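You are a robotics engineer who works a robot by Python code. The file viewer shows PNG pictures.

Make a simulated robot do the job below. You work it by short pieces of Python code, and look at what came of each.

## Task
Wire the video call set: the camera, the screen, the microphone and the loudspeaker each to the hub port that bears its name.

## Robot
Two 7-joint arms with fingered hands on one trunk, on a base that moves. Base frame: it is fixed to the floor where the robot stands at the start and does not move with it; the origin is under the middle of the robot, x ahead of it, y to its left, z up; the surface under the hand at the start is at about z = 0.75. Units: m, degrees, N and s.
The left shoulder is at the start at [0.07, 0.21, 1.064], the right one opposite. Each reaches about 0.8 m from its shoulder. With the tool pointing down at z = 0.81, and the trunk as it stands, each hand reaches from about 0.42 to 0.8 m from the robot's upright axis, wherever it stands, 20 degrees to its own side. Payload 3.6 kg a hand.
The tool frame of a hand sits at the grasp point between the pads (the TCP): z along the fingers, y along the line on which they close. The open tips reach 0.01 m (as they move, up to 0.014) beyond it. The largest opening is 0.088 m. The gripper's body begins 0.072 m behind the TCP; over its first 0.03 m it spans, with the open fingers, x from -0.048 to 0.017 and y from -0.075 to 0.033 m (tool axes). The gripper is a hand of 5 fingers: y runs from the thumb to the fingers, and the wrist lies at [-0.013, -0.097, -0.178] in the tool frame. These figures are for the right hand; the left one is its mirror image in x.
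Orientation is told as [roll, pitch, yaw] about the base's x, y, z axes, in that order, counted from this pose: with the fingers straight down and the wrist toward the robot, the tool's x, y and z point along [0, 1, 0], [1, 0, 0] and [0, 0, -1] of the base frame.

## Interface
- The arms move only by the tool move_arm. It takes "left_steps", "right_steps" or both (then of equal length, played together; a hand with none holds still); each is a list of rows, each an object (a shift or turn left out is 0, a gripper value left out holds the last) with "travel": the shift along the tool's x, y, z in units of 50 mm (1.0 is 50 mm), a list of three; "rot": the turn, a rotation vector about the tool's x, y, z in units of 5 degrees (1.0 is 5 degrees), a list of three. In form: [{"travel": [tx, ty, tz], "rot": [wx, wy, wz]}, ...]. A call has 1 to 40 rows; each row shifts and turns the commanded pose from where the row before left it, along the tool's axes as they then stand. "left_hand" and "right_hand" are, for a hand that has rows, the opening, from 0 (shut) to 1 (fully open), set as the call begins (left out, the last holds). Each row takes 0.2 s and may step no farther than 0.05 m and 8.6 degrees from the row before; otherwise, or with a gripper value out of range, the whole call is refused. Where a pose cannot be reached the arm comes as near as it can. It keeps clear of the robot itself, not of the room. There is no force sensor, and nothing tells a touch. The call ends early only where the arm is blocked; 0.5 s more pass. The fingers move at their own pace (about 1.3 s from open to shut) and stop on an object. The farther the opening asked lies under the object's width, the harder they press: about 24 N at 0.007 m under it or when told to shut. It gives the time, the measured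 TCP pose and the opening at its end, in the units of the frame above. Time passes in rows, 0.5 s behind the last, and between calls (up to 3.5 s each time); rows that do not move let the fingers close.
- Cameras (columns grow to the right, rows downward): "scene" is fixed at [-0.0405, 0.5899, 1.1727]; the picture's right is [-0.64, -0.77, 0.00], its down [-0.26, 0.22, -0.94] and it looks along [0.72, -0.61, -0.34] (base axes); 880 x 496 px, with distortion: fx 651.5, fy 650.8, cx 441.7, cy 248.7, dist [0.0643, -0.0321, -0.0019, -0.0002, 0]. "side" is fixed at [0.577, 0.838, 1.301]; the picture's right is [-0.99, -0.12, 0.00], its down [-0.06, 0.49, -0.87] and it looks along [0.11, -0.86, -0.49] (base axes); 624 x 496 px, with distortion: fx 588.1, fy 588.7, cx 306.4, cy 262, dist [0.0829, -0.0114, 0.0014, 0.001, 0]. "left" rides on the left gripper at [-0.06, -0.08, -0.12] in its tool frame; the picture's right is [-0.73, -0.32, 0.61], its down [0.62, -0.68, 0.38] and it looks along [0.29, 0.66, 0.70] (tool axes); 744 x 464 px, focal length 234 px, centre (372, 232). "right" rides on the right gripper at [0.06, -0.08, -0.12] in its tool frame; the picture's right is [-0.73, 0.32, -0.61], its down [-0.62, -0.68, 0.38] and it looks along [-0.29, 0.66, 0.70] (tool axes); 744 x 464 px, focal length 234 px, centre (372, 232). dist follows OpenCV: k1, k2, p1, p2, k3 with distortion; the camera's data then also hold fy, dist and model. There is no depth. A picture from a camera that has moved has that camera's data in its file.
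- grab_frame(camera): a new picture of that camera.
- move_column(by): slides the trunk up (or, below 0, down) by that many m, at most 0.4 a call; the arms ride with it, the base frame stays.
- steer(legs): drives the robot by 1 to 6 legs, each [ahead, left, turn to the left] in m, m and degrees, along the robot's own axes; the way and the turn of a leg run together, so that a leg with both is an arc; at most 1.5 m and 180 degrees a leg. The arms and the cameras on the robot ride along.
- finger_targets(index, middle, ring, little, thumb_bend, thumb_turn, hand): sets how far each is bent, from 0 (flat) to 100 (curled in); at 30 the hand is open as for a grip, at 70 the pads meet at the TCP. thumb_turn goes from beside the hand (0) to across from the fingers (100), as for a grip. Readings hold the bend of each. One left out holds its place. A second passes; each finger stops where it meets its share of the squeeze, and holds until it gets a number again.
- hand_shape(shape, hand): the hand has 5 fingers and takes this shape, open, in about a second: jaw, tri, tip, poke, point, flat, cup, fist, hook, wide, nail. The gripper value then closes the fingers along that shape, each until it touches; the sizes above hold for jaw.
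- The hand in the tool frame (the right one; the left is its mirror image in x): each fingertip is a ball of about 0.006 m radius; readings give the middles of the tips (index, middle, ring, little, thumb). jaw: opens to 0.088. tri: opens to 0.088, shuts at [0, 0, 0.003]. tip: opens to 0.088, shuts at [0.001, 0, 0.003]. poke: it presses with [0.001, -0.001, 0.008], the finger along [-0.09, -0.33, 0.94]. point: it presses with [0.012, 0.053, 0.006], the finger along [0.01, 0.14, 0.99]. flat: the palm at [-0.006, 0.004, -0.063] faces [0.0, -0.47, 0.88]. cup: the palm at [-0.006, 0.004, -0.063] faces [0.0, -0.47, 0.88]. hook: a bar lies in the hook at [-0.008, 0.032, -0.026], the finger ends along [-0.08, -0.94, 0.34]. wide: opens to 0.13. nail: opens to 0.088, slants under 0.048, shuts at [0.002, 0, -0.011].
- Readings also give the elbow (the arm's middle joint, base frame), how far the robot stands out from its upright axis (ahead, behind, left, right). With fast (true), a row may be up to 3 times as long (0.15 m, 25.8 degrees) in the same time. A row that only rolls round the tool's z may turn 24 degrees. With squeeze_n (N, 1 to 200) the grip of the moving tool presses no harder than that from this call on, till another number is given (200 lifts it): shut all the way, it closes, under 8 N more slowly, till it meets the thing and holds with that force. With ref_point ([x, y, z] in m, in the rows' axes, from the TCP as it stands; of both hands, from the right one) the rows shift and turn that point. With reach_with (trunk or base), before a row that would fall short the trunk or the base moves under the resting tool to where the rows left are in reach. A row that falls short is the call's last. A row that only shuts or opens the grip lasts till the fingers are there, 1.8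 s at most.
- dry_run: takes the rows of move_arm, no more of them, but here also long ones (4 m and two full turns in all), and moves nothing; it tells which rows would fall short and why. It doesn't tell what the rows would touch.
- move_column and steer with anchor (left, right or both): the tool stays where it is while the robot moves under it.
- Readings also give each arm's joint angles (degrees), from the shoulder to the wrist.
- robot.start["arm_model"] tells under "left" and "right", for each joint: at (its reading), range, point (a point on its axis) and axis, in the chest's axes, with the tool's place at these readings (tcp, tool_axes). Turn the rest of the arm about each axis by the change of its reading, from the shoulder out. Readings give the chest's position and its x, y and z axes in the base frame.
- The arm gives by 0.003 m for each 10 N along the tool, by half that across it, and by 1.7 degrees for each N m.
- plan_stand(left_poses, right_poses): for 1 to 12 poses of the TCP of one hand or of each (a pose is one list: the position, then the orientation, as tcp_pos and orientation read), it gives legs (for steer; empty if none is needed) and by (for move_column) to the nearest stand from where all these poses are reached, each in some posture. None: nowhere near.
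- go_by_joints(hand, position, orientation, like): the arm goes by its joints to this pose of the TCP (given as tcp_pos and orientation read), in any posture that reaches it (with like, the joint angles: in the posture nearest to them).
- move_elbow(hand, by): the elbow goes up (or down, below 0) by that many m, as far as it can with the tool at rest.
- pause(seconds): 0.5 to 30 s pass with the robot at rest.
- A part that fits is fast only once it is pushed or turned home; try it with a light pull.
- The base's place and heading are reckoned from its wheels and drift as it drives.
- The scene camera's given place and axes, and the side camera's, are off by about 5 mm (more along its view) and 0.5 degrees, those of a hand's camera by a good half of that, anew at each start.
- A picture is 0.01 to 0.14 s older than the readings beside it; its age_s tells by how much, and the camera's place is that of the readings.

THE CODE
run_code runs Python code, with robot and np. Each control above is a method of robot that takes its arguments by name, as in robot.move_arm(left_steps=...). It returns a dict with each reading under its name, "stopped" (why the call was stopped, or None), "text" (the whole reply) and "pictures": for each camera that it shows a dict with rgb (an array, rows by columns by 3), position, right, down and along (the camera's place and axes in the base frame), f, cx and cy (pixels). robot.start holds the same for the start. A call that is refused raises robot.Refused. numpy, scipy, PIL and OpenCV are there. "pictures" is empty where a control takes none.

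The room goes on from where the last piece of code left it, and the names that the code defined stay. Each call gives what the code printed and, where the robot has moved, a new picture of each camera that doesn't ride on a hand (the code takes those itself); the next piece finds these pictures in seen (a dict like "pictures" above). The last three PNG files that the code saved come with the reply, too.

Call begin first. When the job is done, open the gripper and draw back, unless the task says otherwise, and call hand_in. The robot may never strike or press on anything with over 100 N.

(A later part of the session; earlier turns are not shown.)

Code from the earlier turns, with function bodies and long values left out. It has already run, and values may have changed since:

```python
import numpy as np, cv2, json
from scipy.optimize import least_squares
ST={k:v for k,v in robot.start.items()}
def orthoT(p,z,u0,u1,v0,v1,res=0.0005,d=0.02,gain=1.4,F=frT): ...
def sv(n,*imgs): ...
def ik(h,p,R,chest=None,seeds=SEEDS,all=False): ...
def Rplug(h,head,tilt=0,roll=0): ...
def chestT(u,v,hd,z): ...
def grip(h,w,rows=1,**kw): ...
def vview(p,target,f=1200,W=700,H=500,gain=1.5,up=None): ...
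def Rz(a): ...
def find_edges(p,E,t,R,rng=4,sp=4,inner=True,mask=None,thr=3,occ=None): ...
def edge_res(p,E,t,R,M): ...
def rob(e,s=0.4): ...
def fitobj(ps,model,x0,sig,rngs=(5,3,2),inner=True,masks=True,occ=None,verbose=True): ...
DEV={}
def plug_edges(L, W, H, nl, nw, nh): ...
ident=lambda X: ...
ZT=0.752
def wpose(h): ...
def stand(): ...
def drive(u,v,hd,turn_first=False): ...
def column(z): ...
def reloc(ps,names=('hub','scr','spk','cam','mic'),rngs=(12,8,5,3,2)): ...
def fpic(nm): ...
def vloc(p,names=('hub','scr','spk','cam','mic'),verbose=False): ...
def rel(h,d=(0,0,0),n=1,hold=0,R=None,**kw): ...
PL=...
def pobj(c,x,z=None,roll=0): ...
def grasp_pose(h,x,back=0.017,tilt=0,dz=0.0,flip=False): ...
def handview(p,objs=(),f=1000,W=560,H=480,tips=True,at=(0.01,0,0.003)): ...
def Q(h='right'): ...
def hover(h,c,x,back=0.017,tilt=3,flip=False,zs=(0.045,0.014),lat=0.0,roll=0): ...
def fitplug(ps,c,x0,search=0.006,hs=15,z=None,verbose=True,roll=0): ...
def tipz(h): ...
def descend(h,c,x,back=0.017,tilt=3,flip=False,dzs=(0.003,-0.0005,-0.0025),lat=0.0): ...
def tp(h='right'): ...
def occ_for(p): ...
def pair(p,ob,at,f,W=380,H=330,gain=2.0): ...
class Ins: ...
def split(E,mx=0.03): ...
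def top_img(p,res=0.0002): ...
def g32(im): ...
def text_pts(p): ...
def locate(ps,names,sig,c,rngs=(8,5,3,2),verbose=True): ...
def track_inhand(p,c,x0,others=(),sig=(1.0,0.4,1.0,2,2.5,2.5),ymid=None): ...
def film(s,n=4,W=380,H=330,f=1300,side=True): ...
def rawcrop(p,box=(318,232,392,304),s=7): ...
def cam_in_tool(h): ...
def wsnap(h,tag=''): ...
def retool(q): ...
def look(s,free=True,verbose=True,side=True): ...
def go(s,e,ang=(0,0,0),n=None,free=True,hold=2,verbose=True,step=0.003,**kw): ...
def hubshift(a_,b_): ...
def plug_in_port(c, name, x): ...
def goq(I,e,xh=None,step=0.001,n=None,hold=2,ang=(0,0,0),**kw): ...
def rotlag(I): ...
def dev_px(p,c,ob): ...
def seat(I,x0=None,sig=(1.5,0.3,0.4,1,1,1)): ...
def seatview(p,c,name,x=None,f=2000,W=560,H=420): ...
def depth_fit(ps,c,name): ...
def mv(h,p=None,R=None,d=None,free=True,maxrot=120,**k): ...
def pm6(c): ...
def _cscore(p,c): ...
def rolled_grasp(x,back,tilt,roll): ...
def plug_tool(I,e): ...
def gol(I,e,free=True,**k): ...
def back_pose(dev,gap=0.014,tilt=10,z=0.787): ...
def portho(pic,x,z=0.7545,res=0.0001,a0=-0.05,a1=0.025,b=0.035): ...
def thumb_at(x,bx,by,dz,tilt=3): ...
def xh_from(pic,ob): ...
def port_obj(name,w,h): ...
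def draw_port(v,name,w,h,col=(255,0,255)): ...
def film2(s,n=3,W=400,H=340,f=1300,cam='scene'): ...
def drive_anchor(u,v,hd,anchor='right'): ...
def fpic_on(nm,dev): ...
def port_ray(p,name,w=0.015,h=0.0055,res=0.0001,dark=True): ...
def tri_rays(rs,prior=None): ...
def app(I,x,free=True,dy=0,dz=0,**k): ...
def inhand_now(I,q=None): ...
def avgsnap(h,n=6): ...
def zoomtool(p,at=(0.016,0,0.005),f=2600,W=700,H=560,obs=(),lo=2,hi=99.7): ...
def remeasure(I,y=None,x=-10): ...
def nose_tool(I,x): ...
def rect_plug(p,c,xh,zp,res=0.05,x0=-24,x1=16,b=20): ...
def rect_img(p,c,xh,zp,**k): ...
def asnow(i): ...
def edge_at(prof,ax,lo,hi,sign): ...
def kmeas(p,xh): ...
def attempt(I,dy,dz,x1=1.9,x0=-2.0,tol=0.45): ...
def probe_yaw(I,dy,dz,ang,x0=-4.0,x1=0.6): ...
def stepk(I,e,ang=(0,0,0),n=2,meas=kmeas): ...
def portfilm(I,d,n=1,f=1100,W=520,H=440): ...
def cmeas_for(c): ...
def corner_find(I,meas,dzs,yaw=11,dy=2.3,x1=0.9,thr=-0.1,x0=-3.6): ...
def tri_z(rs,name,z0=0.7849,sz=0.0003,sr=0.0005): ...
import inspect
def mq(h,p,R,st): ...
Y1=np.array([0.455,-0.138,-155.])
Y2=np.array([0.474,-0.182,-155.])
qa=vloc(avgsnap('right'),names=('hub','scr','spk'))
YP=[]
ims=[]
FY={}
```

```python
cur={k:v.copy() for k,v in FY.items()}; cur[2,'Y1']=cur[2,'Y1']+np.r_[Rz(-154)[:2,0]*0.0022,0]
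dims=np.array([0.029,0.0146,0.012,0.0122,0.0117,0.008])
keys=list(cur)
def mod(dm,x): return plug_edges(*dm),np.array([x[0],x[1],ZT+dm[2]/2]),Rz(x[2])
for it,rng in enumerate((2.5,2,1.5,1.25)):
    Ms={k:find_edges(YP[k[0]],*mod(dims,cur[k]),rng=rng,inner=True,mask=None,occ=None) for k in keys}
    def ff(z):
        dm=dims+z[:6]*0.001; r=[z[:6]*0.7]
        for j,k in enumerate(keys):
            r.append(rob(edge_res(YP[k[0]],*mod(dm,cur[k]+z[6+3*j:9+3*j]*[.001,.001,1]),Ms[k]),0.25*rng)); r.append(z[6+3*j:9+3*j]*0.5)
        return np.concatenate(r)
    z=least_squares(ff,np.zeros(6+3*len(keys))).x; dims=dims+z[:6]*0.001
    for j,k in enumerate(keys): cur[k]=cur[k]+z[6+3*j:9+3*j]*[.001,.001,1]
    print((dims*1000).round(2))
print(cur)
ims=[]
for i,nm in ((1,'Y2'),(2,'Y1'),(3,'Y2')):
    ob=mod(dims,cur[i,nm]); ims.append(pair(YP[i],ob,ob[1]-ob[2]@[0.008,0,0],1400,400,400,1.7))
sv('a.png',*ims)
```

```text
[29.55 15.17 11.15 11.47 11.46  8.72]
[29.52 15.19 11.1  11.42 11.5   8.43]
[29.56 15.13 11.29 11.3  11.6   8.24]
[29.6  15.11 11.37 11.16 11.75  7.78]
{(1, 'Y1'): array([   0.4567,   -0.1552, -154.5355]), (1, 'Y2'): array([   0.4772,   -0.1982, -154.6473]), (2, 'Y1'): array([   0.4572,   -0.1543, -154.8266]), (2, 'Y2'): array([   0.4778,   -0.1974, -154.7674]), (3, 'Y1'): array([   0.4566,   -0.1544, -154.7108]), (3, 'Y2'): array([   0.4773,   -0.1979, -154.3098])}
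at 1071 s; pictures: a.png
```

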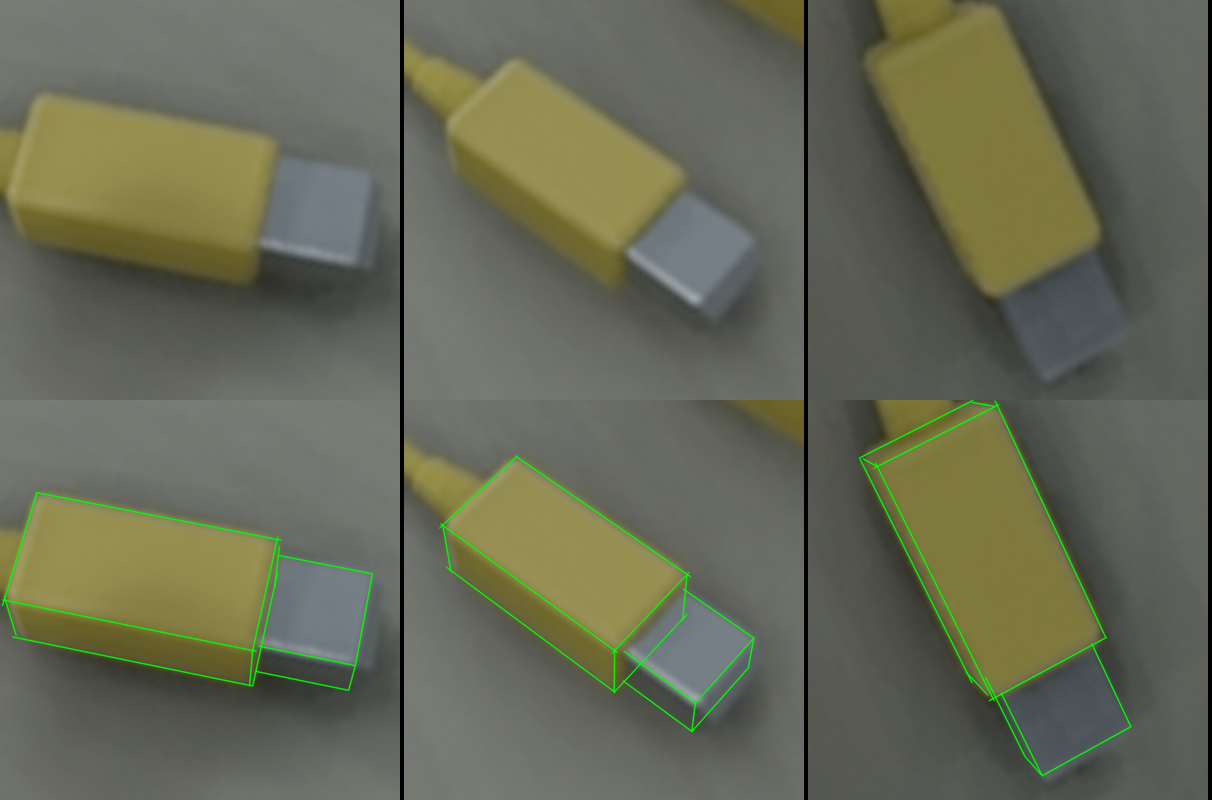

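```python
PL['yellow'].update(L=0.0293,W=0.0151,H=0.012,nl=0.0125,nw=0.0117,nh=0.008)
Y1=np.array([0.4568,-0.1547,-154.6]);Y2=np.array([0.4773,-0.1978,-154.5])
P2={'rp5':(np.array([0.765,0.2,0.826]),Rplug('right',5,5)),'rp15':(np.array([0.765,0.2,0.826]),Rplug('right',15,5)),'hi':(np.array([0.82,0.19,0.86]),Rplug('right',5,5)),
 'ins':(np.array([0.850,0.179,0.79]),Rplug('right',-2,5)),'ins2':(np.array([0.872,0.179,0.79]),Rplug('right',-2,9))}
for st in [(0.25,0.55,20,1.19),(0.24,0.59,20,1.19),(0.24,0.59,28,1.19),(0.22,0.60,20,1.15),(0.22,0.60,28,1.15),(0.22,0.6,20,1.24),(0.20,0.58,20,1.15),(0.25,0.59,20,1.24),(0.24,0.59,20,1.12)]:
    print(st,{k:mq('right',*v,st)[0] for k,v in P2.items()},mq('right',*P2['ins'],st)[2])
st=tuple(stand())+(ST['chest position'][2],)
for hd in (170,185,195,205): print(hd,mq('right',np.array([0.765,0.2,0.826]),Rplug('right',hd),st))
```

```text
(0.25, 0.55, 20, 1.19) {'rp5': 3, 'rp15': 4, 'hi': 7, 'ins': 14, 'ins2': 16} [ 56.  -9.  85.  77. -83. -54.  54.]
(0.24, 0.59, 20, 1.19) {'rp5': 8, 'rp15': 9, 'hi': 13, 'ins': 21, 'ins2': 23} [ 63.  -1.  96.  71. -92. -46.  53.]
(0.24, 0.59, 28, 1.19) {'rp5': 16, 'rp15': 15, 'hi': 23, 'ins': 29, 'ins2': 30} [ 66.   7. 106.  76. -92. -40.  45.]
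(0.22, 0.6, 20, 1.15) {'rp5': 10, 'rp15': 11, 'hi': 16, 'ins': 24, 'ins2': 25} [  70.    2.   98.   69. -100.  -46.   53.]
(0.22, 0.6, 28, 1.15) {'rp5': 20, 'rp15': 19, 'hi': 26, 'ins': 32, 'ins2': 33} [ 72.  10. 105.  74. -98. -42.  45.]
(0.22, 0.6, 20, 1.24) {'rp5': 13, 'rp15': 14, 'hi': 18, 'ins': 30, 'ins2': 32} [ 57.   7.  95.  52. -98. -45.  68.]
(0.2, 0.58, 20, 1.15) {'rp5': 9, 'rp15': 9, 'hi': 15, 'ins': 24, 'ins2': 26} [  70.    2.   97.   64. -104.  -48.   60.]
(0.25, 0.59, 20, 1.24) {'rp5': 9, 'rp15': 11, 'hi': 13, 'ins': 23, 'ins2': 24} [ 55.   0.  93.  65. -88. -45.  59.]
(0.24, 0.59, 20, 1.12) {'rp5': 7, 'rp15': 20, 'hi': 12, 'ins': 19, 'ins2': 20} [ 73.  -4.  97.  80. -96. -48.  45.]
170 (28, 472, array([ 15.,  89., -51.,  79., -37.,  52.,  80.]))
185 (17, 482, array([  55.,   85.,  -89.,   72.,  140.,  -64., -111.]))
195 (10, 491, array([  63.,   82.,  -96.,   68.,  138.,  -70., -118.]))
205 (5, 501, array([  69.,   79., -103.,   65.,  137.,  -76., -125.]))
at 1071 s; pictures: none, as the robot has not moved
```

```python
SU=[[40,95,-75,100,45,-60,120],[90,110,-130,80,35,-40,130],[20,80,-60,80,50,-60,140],[60,80,-100,70,140,-64,-110],[100,120,-110,60,75,-30,20]]
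def mu(p,R,st):
    out=[o for o in ik('right',p,R,chestT(*st),SU,all=True) if o[1][2]<0 and o[1][1]>20]
    return (int(out[0][0]),out[0][1].round(0)) if out else (-99,None)
for st in [(0.25,0.55,20,1.19),(0.24,0.59,20,1.19),(0.24,0.59,28,1.19),(0.22,0.60,20,1.15),(0.22,0.6,20,1.24),(0.25,0.60,20,1.26),(0.25,0.60,10,1.24),(0.20,0.62,15,1.22),(0.25,0.60,30,1.26),(0.25,0.60,20,1.30)]:
    print(st,{k:mu(*v,st)[0] for k,v in P2.items()},mu(*P2['ins'],st)[1],mu(*P2['rp5'],st)[1])
```

```text
(0.25, 0.55, 20, 1.19) {'rp5': -1, 'rp15': 1, 'hi': 0, 'ins': 8, 'ins2': 10} [  82.   63. -124.   77.   62.  -73.  144.] [  90.   79. -127.  108.   50.  -83.  150.]
(0.24, 0.59, 20, 1.19) {'rp5': 1, 'rp15': 5, 'hi': 2, 'ins': 11, 'ins2': 13} [  78.   65. -119.   71.   62.  -70.  137.] [  85.   83. -120.  103.   48.  -79.  142.]
(0.24, 0.59, 28, 1.19) {'rp5': 9, 'rp15': 16, 'hi': 4, 'ins': 12, 'ins2': 14} [  72.   78. -113.   76.   59.  -69.  138.] [  4.  97. -48. 106.  51. -71. 148.]
(0.22, 0.6, 20, 1.15) {'rp5': -1, 'rp15': 2, 'hi': 0, 'ins': 9, 'ins2': 11} [  86.   66. -122.   69.   65.  -72.  131.] [  94.   85. -122.  102.   51.  -83.  135.]
(0.22, 0.6, 20, 1.24) {'rp5': 9, 'rp15': 13, 'hi': 10, 'ins': 18, 'ins2': 21} [  66.   56. -112.   52.   65.  -62.  131.] [  72.   76. -115.   91.   49.  -71.  143.]
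(0.25, 0.6, 20, 1.26) {'rp5': 10, 'rp15': 14, 'hi': 10, 'ins': 18, 'ins2': 21} [  62.   59. -110.   59.   60.  -62.  137.] [  64.   78. -110.   95.   45.  -71.  148.]
(0.25, 0.6, 10, 1.24) {'rp5': 7, 'rp15': 10, 'hi': 9, 'ins': 16, 'ins2': 18} [  70.   46. -116.   53.   63.  -65.  132.] [  79.   64. -122.   92.   49.  -73.  146.]
(0.2, 0.62, 15, 1.22) {'rp5': 10, 'rp15': 13, 'hi': 11, 'ins': 19, 'ins2': 22} [  67.   45. -110.   36.   69.  -62.  118.] [  80.   69. -119.   84.   53.  -71.  137.]
(0.25, 0.6, 30, 1.26) {'rp5': 16, 'rp15': 21, 'hi': 14, 'ins': 22, 'ins2': 23} [  51.   73. -102.   65.   59.  -59.  140.] [ 46.  90. -99.  98.  44. -64. 153.]
(0.25, 0.6, 20, 1.3) {'rp5': 14, 'rp15': 17, 'hi': 15, 'ins': 23, 'ins2': 25} [  54.   53. -105.   47.   60.  -58.  134.] [  54.   72. -104.   87.   43.  -67.  150.]
at 1071 s; pictures: none, as the robot has not moved
```

```python
grip('right',0.025)
gp,gR=grasp_pose('right',Y2,0.0145,0,flip=True)
mv('right',gp+[0,-0.02,0.05],gR)
xY,pic=hover('right','yellow',Y2,back=0.0145,tilt=0,flip=True,zs=(0.045,0.018))
sv('a.png',handview(pic,[pobj('yellow',xY)],at=(0,0,0.015)),vview(fpic('scene'),np.array([0.49,-0.19,0.77]),5000,560,480,2.2)['rgb']); print(Q(),tipz('right'))
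```

```text
right width 0.026 bend [59.0, 59.0, 95.0, 96.0, 58.0, 100.0] 
   tips mm [[7.4, 17.9, 2.9], [-7.0, 17.8, 2.8], [-21.3, -6.5, -47.9], [-29.3, -7.3, -52.1], [0.1, -17.7, 2.1]]
right at [ 0.4911 -0.2116  0.8101] hd 25.6 err [ 0.7 -0.  -1.9] [-0.2 -0.1  0.1] marg 12 | 
  WARNING shoulder [ 107.5  135.2 -125.4   59.8   73.4  -28.9   25.9]
right at [ 0.4915 -0.1926  0.8079] hd 25.6 err [ 1.1 -1.1  0.9] [-0.3 -0.1  0.1] marg 9 | 
  WARNING shoulder [ 105.2  137.8 -125.4   67.3   65.5  -29.    35.5]
yellow sil [ 0.4796 -0.1965] -154.2 edge [   0.4787   -0.1973 -154.533 ]
right at [ 0.4915 -0.191   0.7788] hd 25.6 err [-0.3  0.  -1.2] [-0.1 -0.2  0.1] marg 10 | table-index 18
  WARNING shoulder [ 110.4  136.9 -130.2   62.6   65.2  -26.3   34.1]
yellow sil [ 0.4792 -0.1968] -153.4 edge [   0.4785   -0.1974 -153.8334]
[ 110.4  136.9 -130.2   62.6   65.2  -26.3   34.1] [23.9798 24.2553 24.534 ]
at 1075 s; pictures: scene, side, a.png
```

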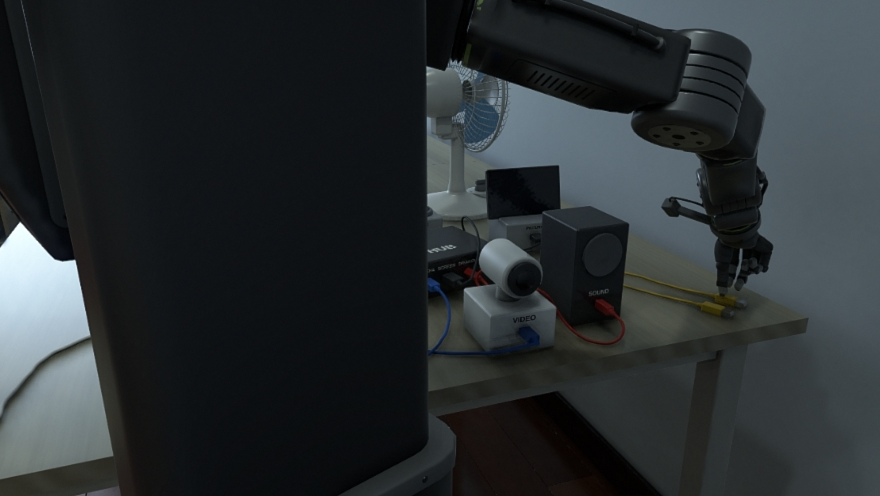

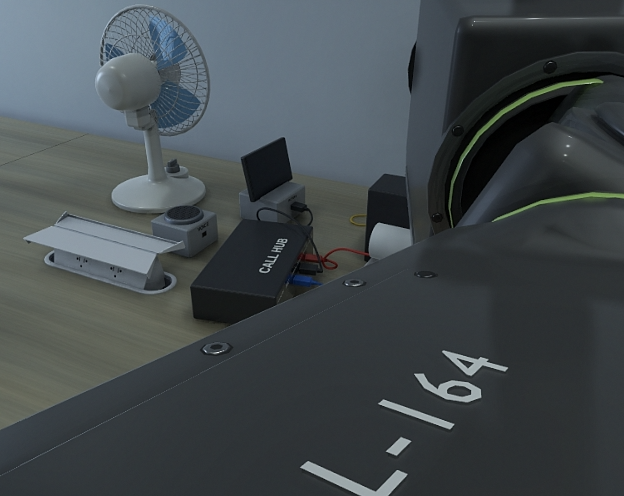

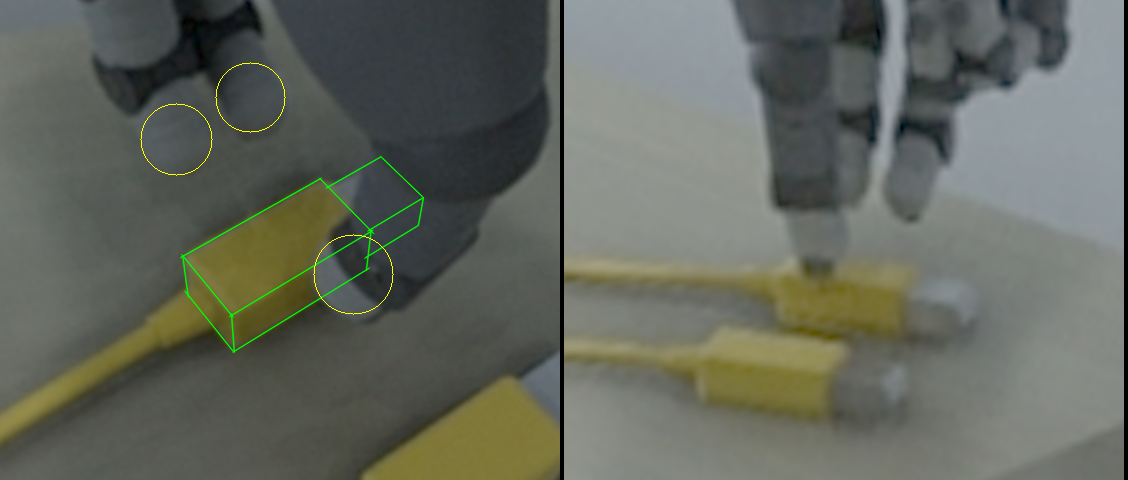

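```python
descend('right','yellow',xY,back=0.0145,tilt=0,flip=True,dzs=(0.005,0.0005))
tz=tipz('right').mean()
if tz>8.4: rel('right',[0,0,-(tz-7.6)*1e-3],hold=2); print(tipz('right'))
grip('right',0,squeeze_n=10)
rel('right',[0,0,0.012],n=3,hold=1); 
mv('right',d=[0.005,0,0.025],free=False)
pic=wsnap('right')
sv('a.png',handview(pic,[],at=(0,0,0.005)),vview(fpic('scene'),np.array([0.49,-0.19,0.79]),5000,560,480,2.2)['rgb']); print(Q(),tp())
```

```text
right at [ 0.4932 -0.1897  0.7683] hd 26.1 err [1.7 1.3 1.3] [ 0.  -0.1 -0.1] marg 11 | table-index 7
  WARNING shoulder [ 112.5  136.4 -132.1   60.4   66.   -25.1   32.2]
   tip heights [13.4 13.7 14.1]
right at [ 0.4925 -0.1909  0.7644] hd 26.1 err [1.1 0.  1.9] [-0.  -0.1 -0.1] marg 11 | table-index 4
  WARNING shoulder [ 113.5  136.3 -132.9   59.4   66.2  -24.7   31.7]
   tip heights [ 9.5  9.8 10.2]
[6.4463 6.7208 7.0674]
right width 0.0127 bend [64.0, 65.0, 99.0, 100.0, 65.0, 100.0] 
   tips mm [[7.4, 12.1, 2.7], [-7.3, 11.8, 3.0], [-20.7, -5.6, -51.3], [-30.1, -7.2, -56.3], [-0.5, -11.2, 2.1]]
right at [ 0.4959 -0.1913  0.797 ] hd 26.0 err [-0.6 -0.4 -0.3] [ 0.  -0.1 -0.2] marg 10 | 
  WARNING shoulder [ 107.1  136.8 -127.3   65.5   65.6  -28.1   34.8]
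[ 107.1  136.8 -127.3   65.5   65.6  -28.1   34.8] ([[7.4, 12.1, 2.7], [-7.3, 11.8, 3.0], [-0.5, -11.2, 2.1]], 0.0127)
at 1082 s; pictures: scene, side, a.png
```

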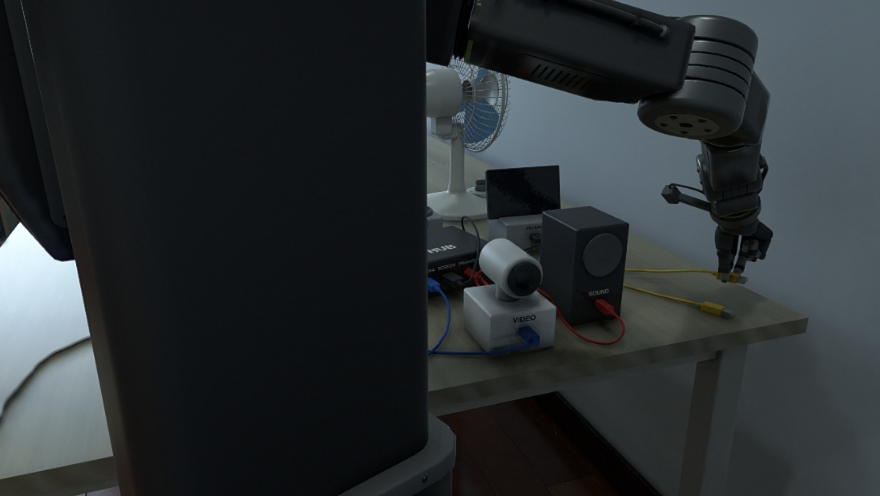

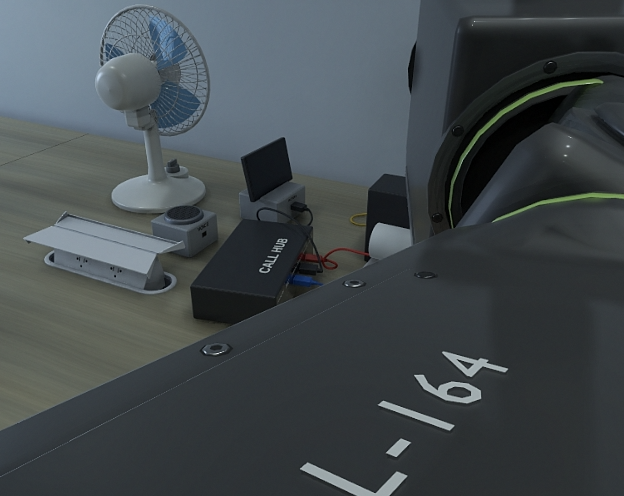

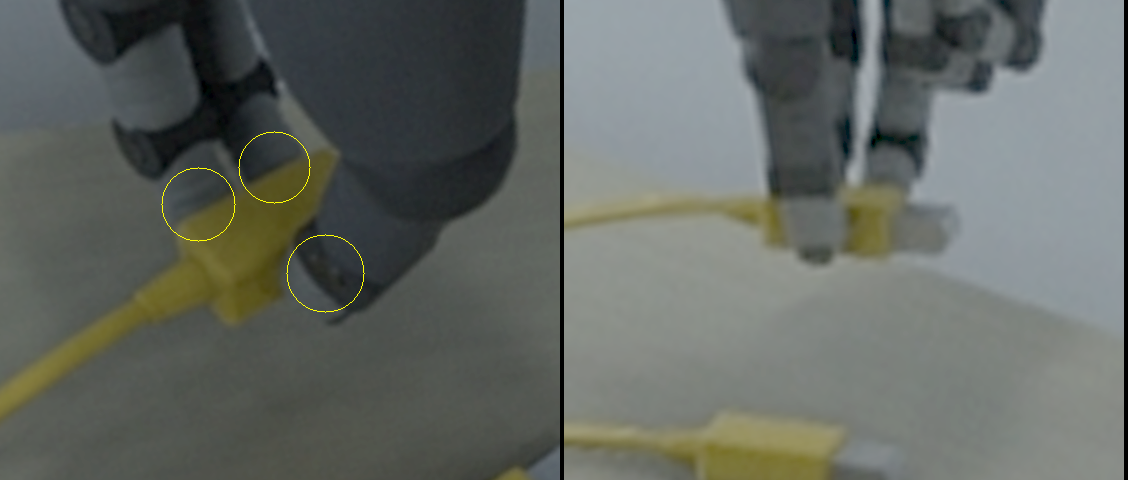

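```python
mv('right',np.array([0.58,-0.16,0.89]),Rplug('right',50),free=False); print(Q())
mv('right',np.array([0.68,-0.07,0.92]),Rplug('right',90),free=False); print(Q())
pic=wsnap('right')
sv('a.png',np.uint8(np.clip(pic['rgb']*1.3,0,255)),vview(fpic('scene'),np.array([0.62,-0.08,0.83]),1500,460,464,2.2)['rgb']); print(Q(),tp())
```

```text
right at [ 0.5785 -0.1608  0.891 ] hd 50.3 err [-1.5 -0.8  1. ] [0.3 0.1 0.3] marg 13 | 
  WARNING shoulder [  97.4  133.7 -111.6   74.3   87.5  -36.2    3.3]
[  97.4  133.7 -111.6   74.3   87.5  -36.2    3.3]
right at [ 0.679  -0.0701  0.9201] hd 90.2 err [-1.  -0.1  0.1] [0.1 0.2 0.2] marg 21 | 
  WARNING shoulder [ 105.9  125.7 -108.4   75.4  103.6  -51.   -36.6]
[ 105.9  125.7 -108.4   75.4  103.6  -51.   -36.6]
[ 105.9  125.7 -108.4   75.4  103.6  -51.   -36.6] ([[7.4, 12.1, 2.7], [-7.3, 11.8, 3.0], [-0.5, -11.2, 2.1]], 0.0126)
at 1086 s; pictures: scene, side, a.png
```

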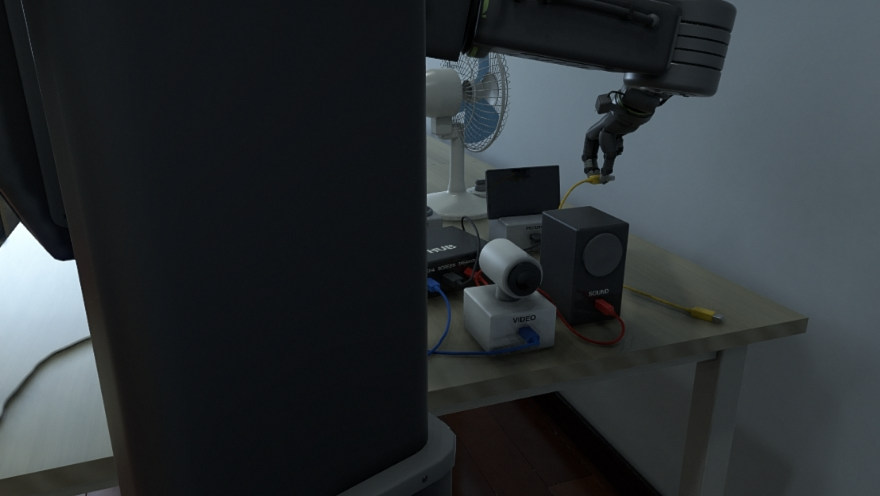

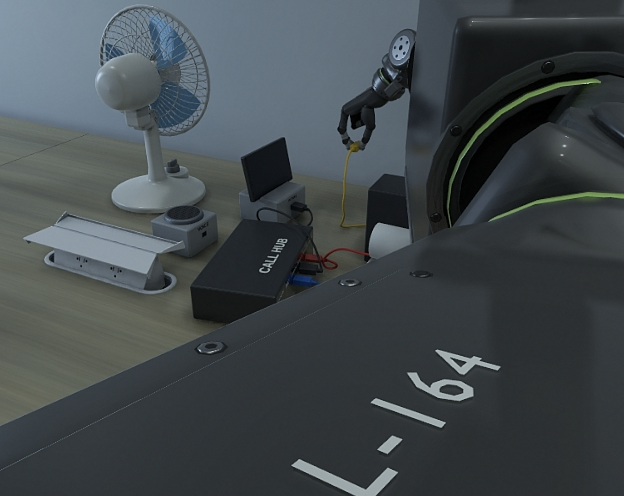

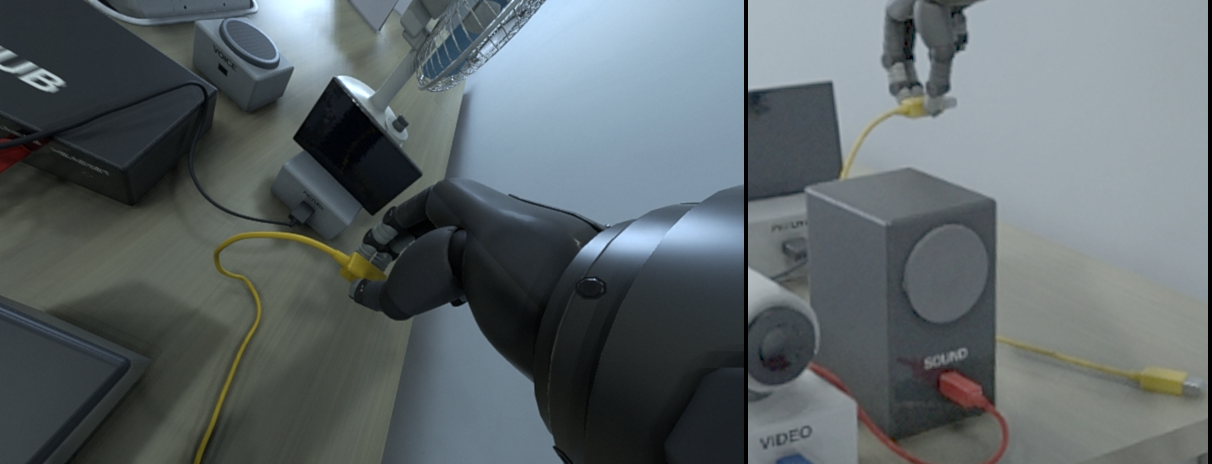

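```python
mv('right',np.array([0.75,0.03,0.93]),Rplug('right',125),free=False); print(Q())
mv('right',np.array([0.785,0.12,0.92]),Rplug('right',160),free=False); print(Q())
p1=wsnap('right')
mv('right',np.array([0.78,0.20,0.875]),Rplug('right',185),free=False); print(Q())
pic=wsnap('right')
sv('a.png',np.uint8(np.clip(pic['rgb']*1.3,0,255)),vview(fpic('side'),np.array([0.74,0.12,0.83]),1700,460,464,2.2)['rgb']); print(Q(),tp())
```

```text
right at [0.7491 0.0301 0.9303] hd 124.9 err [-0.9  0.1  0.3] [ 0.2  0.2 -0.1] marg 18 | 
  WARNING shoulder [ 112.7  113.9 -114.5   74.3  114.1  -63.1  -60.6]
[ 112.7  113.9 -114.5   74.3  114.1  -63.1  -60.6]
right at [0.785  0.1204 0.9192] hd 160.0 err [ 0.   0.4 -0.8] [ 0.1  0.2 -0. ] marg 10 | 
[ 113.1   98.  -126.2   70.   129.8  -71.2  -87.4]
right at [0.779  0.2002 0.8746] hd -175.0 err [-1.   0.2 -0.4] [-0.2 -0.  -0. ] marg 13 | 
[ 101.9   86.8 -129.8   74.2  139.1  -68.4 -106.3]
[ 101.9   86.8 -129.8   74.2  139.1  -68.4 -106.3] ([[7.7, 11.0, 3.1], [-7.3, 11.8, 3.0], [-0.5, -11.2, 2.1]], 0.0135)
at 1092 s; pictures: scene, side, a.png
```

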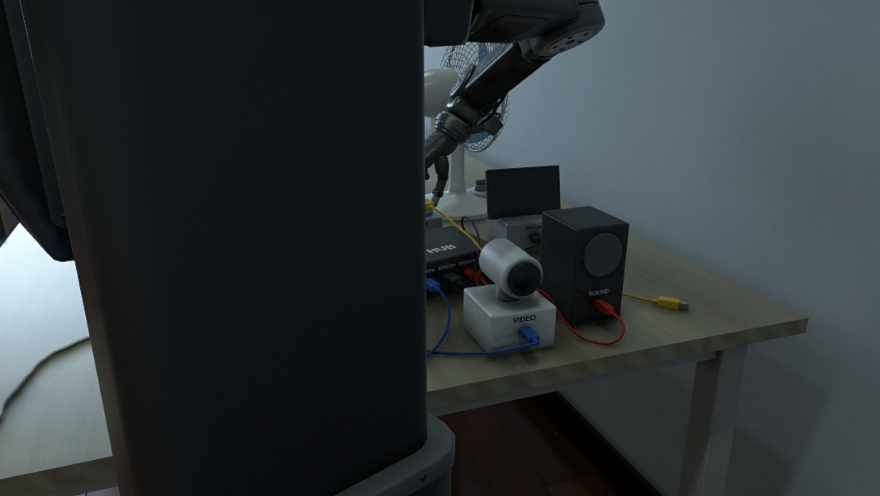

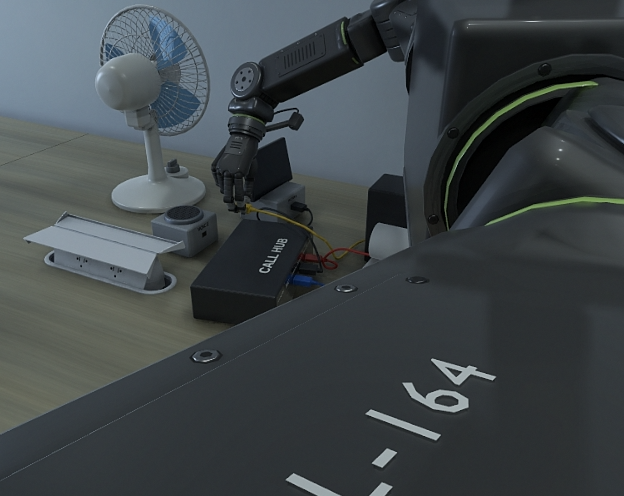

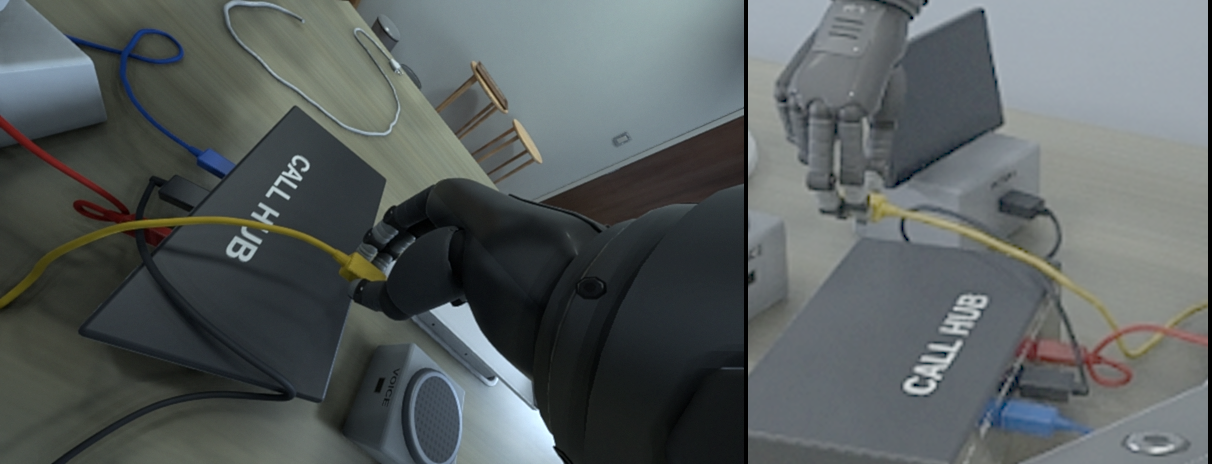

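```python
mv('right',np.array([0.775,0.20,0.845]),Rplug('right',192),free=False)
pic=vloc(wsnap('right'),names=('hub',)); dzv=pic['tool'][0][2]-wpose('right')[0][2]; print('vis-read z',dzv)
mv('right',np.array([0.775,0.20,0.831]),free=False,ignore=('hub',),step=0.005,hold=2)
h_=wpose('right')[0][2]-DEV['hub'][5]; print(h_)
rel('right',[0,0,-(h_-0.0098)],n=2,hold=2); print(wpose('right')[0][2]-DEV['hub'][5])
pic=wsnap('right')
sv('a.png',handview(pic,[],at=(0,0,0.005)),vview(fpic('side'),np.array([0.77,0.2,0.825]),6000,560,480,2.2)['rgb']); print(Q(),tp())
```

```text
right at [0.773  0.1985 0.8458] hd -168.0 err [-2.  -1.5  0.8] [ 0.1  0.2 -0. ] marg 12 | 
vis-read z -0.000852640589432796
right at [0.7746 0.1999 0.8324] hd -167.9 err [-0.4 -0.1  1.4] [-0.   0.2  0.1] marg 13 | hub-index 7
0.016136669038163243
0.010436669038163204
[  90.    79.8 -129.    67.1  147.4  -67.6 -119.6] ([[7.7, 11.0, 3.1], [-7.3, 11.8, 3.0], [-0.5, -11.2, 2.1]], 0.0129)
at 1096 s; pictures: scene, side, a.png
```

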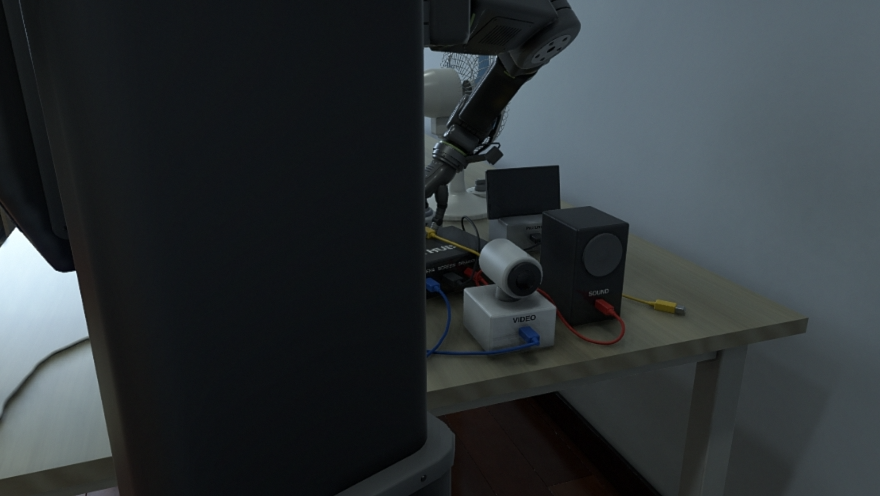

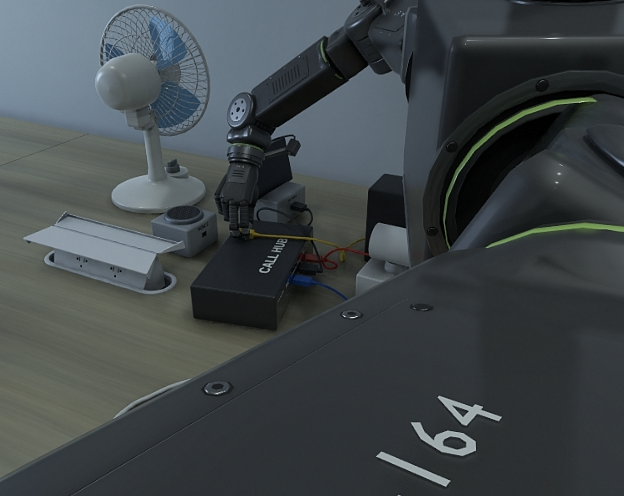

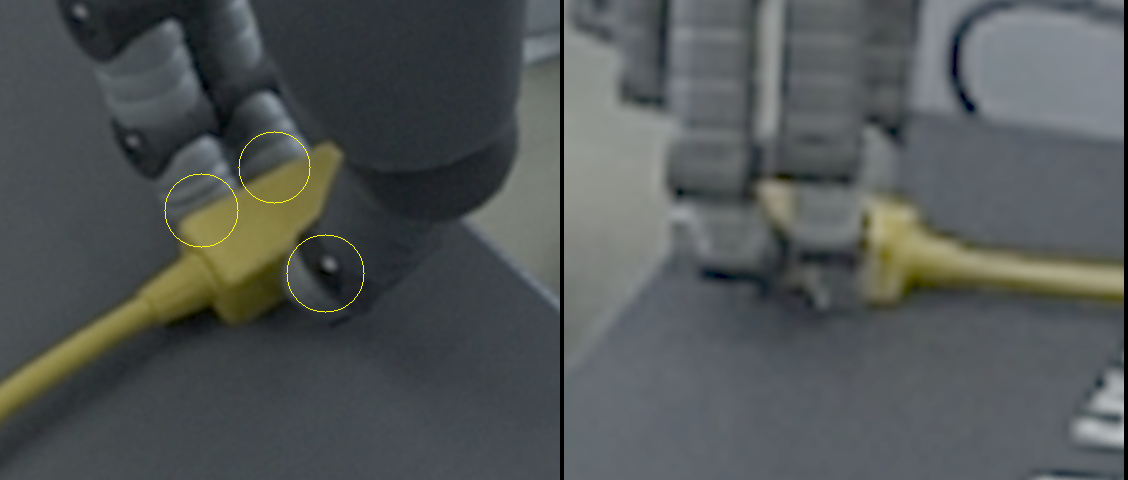

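```python
grip('right',0.0175,rows=2)
grip('right',0.027,rows=2)
mv('right',d=[0,0,0.03],ignore=('hub',),free=False,step=0.006)
pic=wsnap('right')
mv('right',d=[0,0,0.04],free=False)
sv('a.png',handview(pic,[],at=(0,0,0.03)),vview(fpic('side'),np.array([0.74,0.17,0.825]),2600,560,480,2.2)['rgb']); print(Q(),tp())
```

```text
right width 0.0173 bend [63.0, 63.0, 100.0, 100.0, 63.0, 100.0] 
   tips mm [[7.8, 13.4, 3.0], [-7.2, 13.2, 2.7], [-21.1, -3.6, -54.8], [-31.2, -5.6, -58.5], [-0.5, -13.1, 1.9]]
right width 0.0296 bend [58.0, 59.0, 95.0, 97.0, 55.0, 100.0] 
   tips mm [[7.6, 20.1, 2.5], [-6.8, 19.0, 3.0], [-20.5, -5.6, -47.2], [-31.1, -7.1, -54.0], [0.3, -23.2, 3.2]]
right at [0.7741 0.2006 0.8543] hd -168.0 err [-0.9  0.6 -0.4] [-0.   0.1 -0. ] marg 10 | 
right at [0.7729 0.2024 0.8929] hd -167.9 err [-2.1  2.4 -1.8] [-0.   0.2  0.1] marg 6 | 
[  94.9   87.3 -118.    74.7  134.9  -75.5 -107.6] ([[7.6, 20.1, 2.5], [-6.8, 19.0, 3.0], [-0.8, -21.1, 1.7]], 0.0279)
at 1101 s; pictures: scene, side, a.png
```

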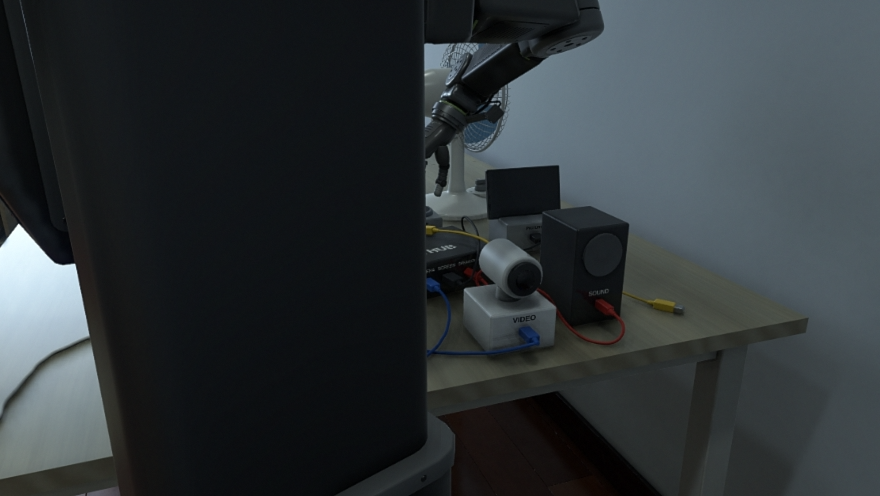

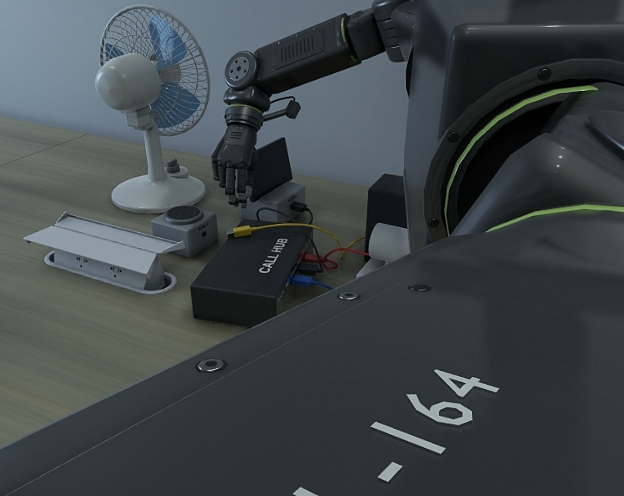

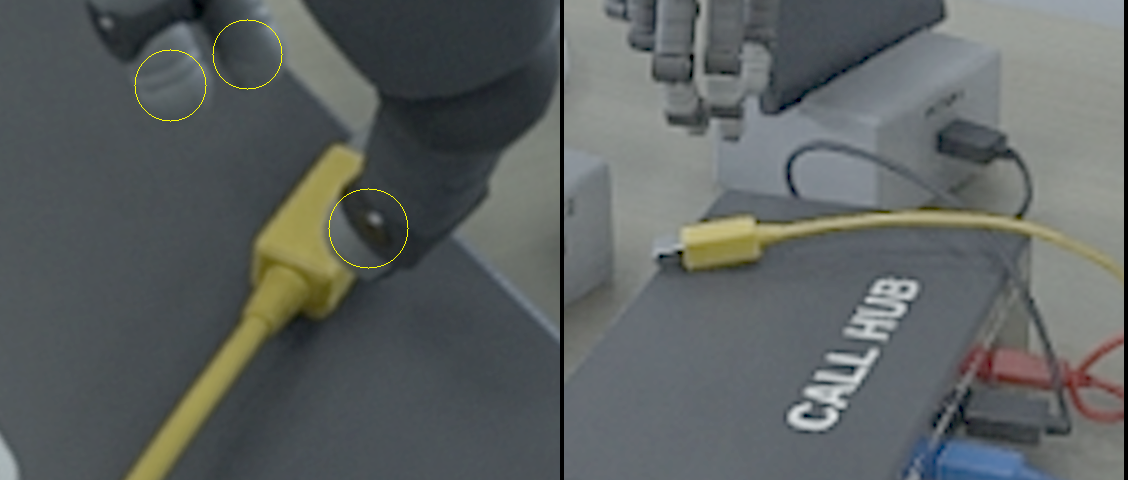

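```python
mv('right',np.array([0.78,0.19,0.92]),Rplug('right',140)); print(Q())
mv('right',np.array([0.79,0.18,0.92]),Rplug('right',70)); print(Q())
column(1.26)
drive(0.24,0.60,26)
print(wpose('right')[0],Q())
mv('right',np.array([0.77,0.16,0.92]),Rplug('right',40))
q=avgsnap('right'); q=reloc([q],names=('hub','scr','spk','mic'))[0]
sv('a.png',np.uint8(np.clip(q['rgb']*1.3,0,255)),orthoT(q,0.8223,0.70,0.86,0.13,0.29,res=0.00035,F=ident)); print(Q())
```

```text
right at [0.781  0.1898 0.9194] hd 140.2 err [ 1.  -0.2 -0.6] [0.  0.  0.2] marg 34 | 
  WARNING shoulder [  91.5  104.5 -107.5   95.9  117.9  -47.4  -53.1]
[  91.5  104.5 -107.5   95.9  117.9  -47.4  -53.1]
right at [0.7902 0.1813 0.919 ] hd 70.2 err [ 0.2  1.3 -1. ] [0.3 0.1 0.2] marg 26 | 
  WARNING shoulder [  84.8  105.3 -102.4  116.7   47.7  -55.    68.8]
[  84.8  105.3 -102.4  116.7   47.7  -55.    68.8]
chest [0.4178, 0.4315, 1.2606] [-0.796, 0.144]
stand [ 0.2348  0.5979 25.8533] t 1110.6
[0.812  0.2824 0.9953] [  86.3  105.3 -103.9  116.6   47.5  -55.1   68.6]
right at [0.7699 0.1611 0.9182] hd 40.2 err [-0.1  1.1 -1.8] [-0.2 -0.1  0.2] marg 24 | 
  WARNING shoulder [  82.4  106.7 -116.1  105.8   37.5  -56.9  102.1]
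locate mm [1.88 0.26 0.  ] deg [ 0.   -0.   -0.06] n 189 med 0.54 text [0.05 0.06 0.04 0.09]
stand [ 0.2371  0.5986 25.7922]
[  82.4  106.7 -116.1  105.8   37.5  -56.9  102.1]
at 1114 s; pictures: scene, side, a.png
```

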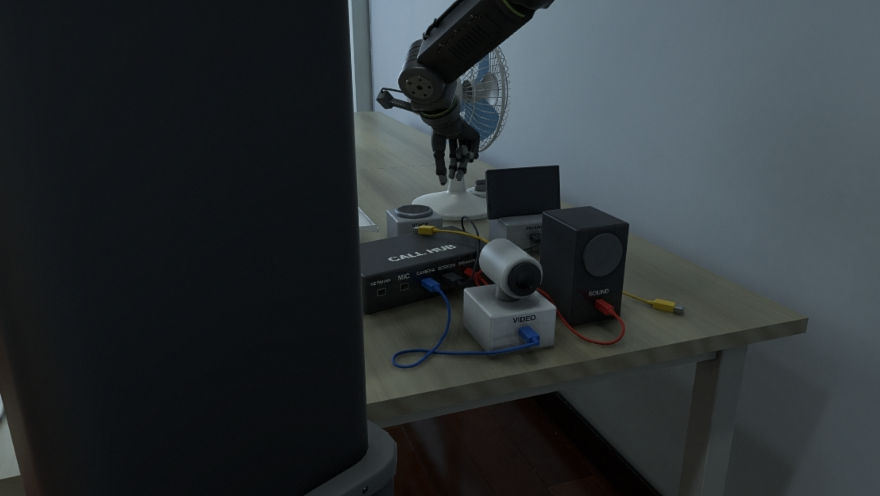

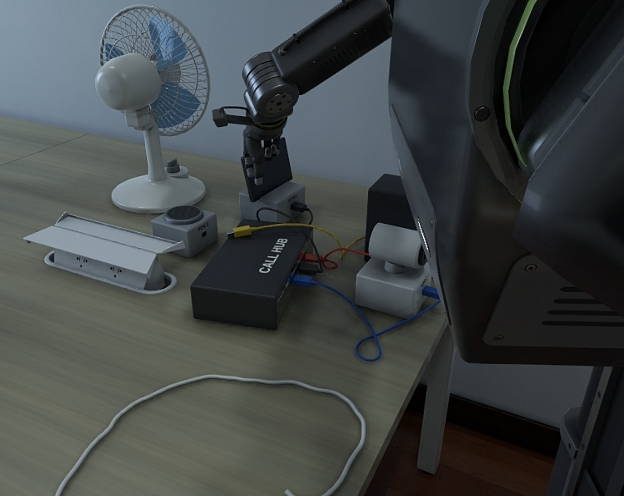

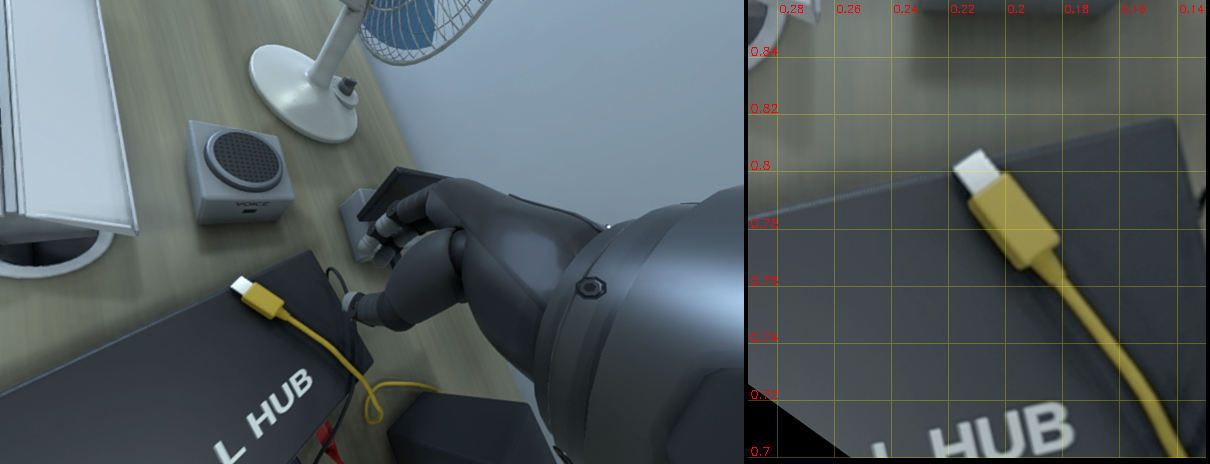

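```python
ZH=DEV['hub'][5]
def gpose(x,zs,back=0.016,tilt=6,flip=False):
    p_,R_=grasp_pose('right',x,back,tilt,flip=flip); return p_+[0,0,zs-ZT],R_
xY=fitplug([q],'yellow',[0.793,0.207,35],search=0.003,hs=0,z=ZH+0.006)
grip('right',0.024)
for z in (0.045,0.018):
    gp,gR=gpose(xY,ZH); mv('right',gp+[0,0,z],gR,hold=2); pic=avgsnap('right'); xY=fitplug([pic],'yellow',xY,search=0.003,hs=0,z=ZH+0.006)
sd_=fpic_on('side','hub'); sc_=fpic_on('scene','hub'); pv=vloc(pic,names=('hub','mic'))
x6=fitobj([pv,sd_,sc_],pm6('yellow'),[xY[0],xY[1],ZH+0.006,0,0,xY[2]],[.002,.002,.001,5,5,3],rngs=(3,2,1.25),masks=False,occ=occ_for(pv))
ob=pm6('yellow')(x6)
sv('a.png',handview(pv,[ob],at=(0.005,0,0.02),W=440),pair(sd_,ob,ob[1]-ob[2]@[0.01,0,0],7000,380,240),pair(sc_,ob,ob[1]-ob[2]@[0.01,0,0],7000,380,240)); print(Q(),pv['tool'][0]-pic['tool'][0])
```

```text
yellow sil [0.7929 0.2066] 37.2 edge [ 0.794   0.2067 38.0833]
right width 0.0221 bend [58.0, 59.0, 95.0, 96.0, 60.0, 100.0] 
   tips mm [[7.0, 17.6, 4.2], [-6.5, 18.2, 3.2], [-21.2, -5.9, -46.5], [-31.7, -7.2, -50.5], [0.1, -18.0, 3.5]]
right at [0.781  0.1973 0.8711] hd 38.0 err [-0.1  0.6 -0.2] [ 0.1 -0.2 -0.1] marg 21 | 
yellow sil [0.7943 0.2062] 38.3 edge [ 0.7949  0.2062 38.9679]
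right at [0.78   0.1974 0.8443] hd 39.1 err [-2.3  1.5  0. ] [0.2 0.  0.1] marg 17 | hub-middle 18
yellow sil [0.7929 0.2059] 44.5 edge [ 0.7942  0.2058 42.3819]
fit [ 0.7941  0.2069  0.8229 -0.1942  7.2776 37.5554] n 115 med 0.24
[  79.6   94.  -129.7   99.8   25.3  -47.4  129.8] [-0.0003  0.0004 -0.0003]
at 1117 s; pictures: scene, side, a.png
```

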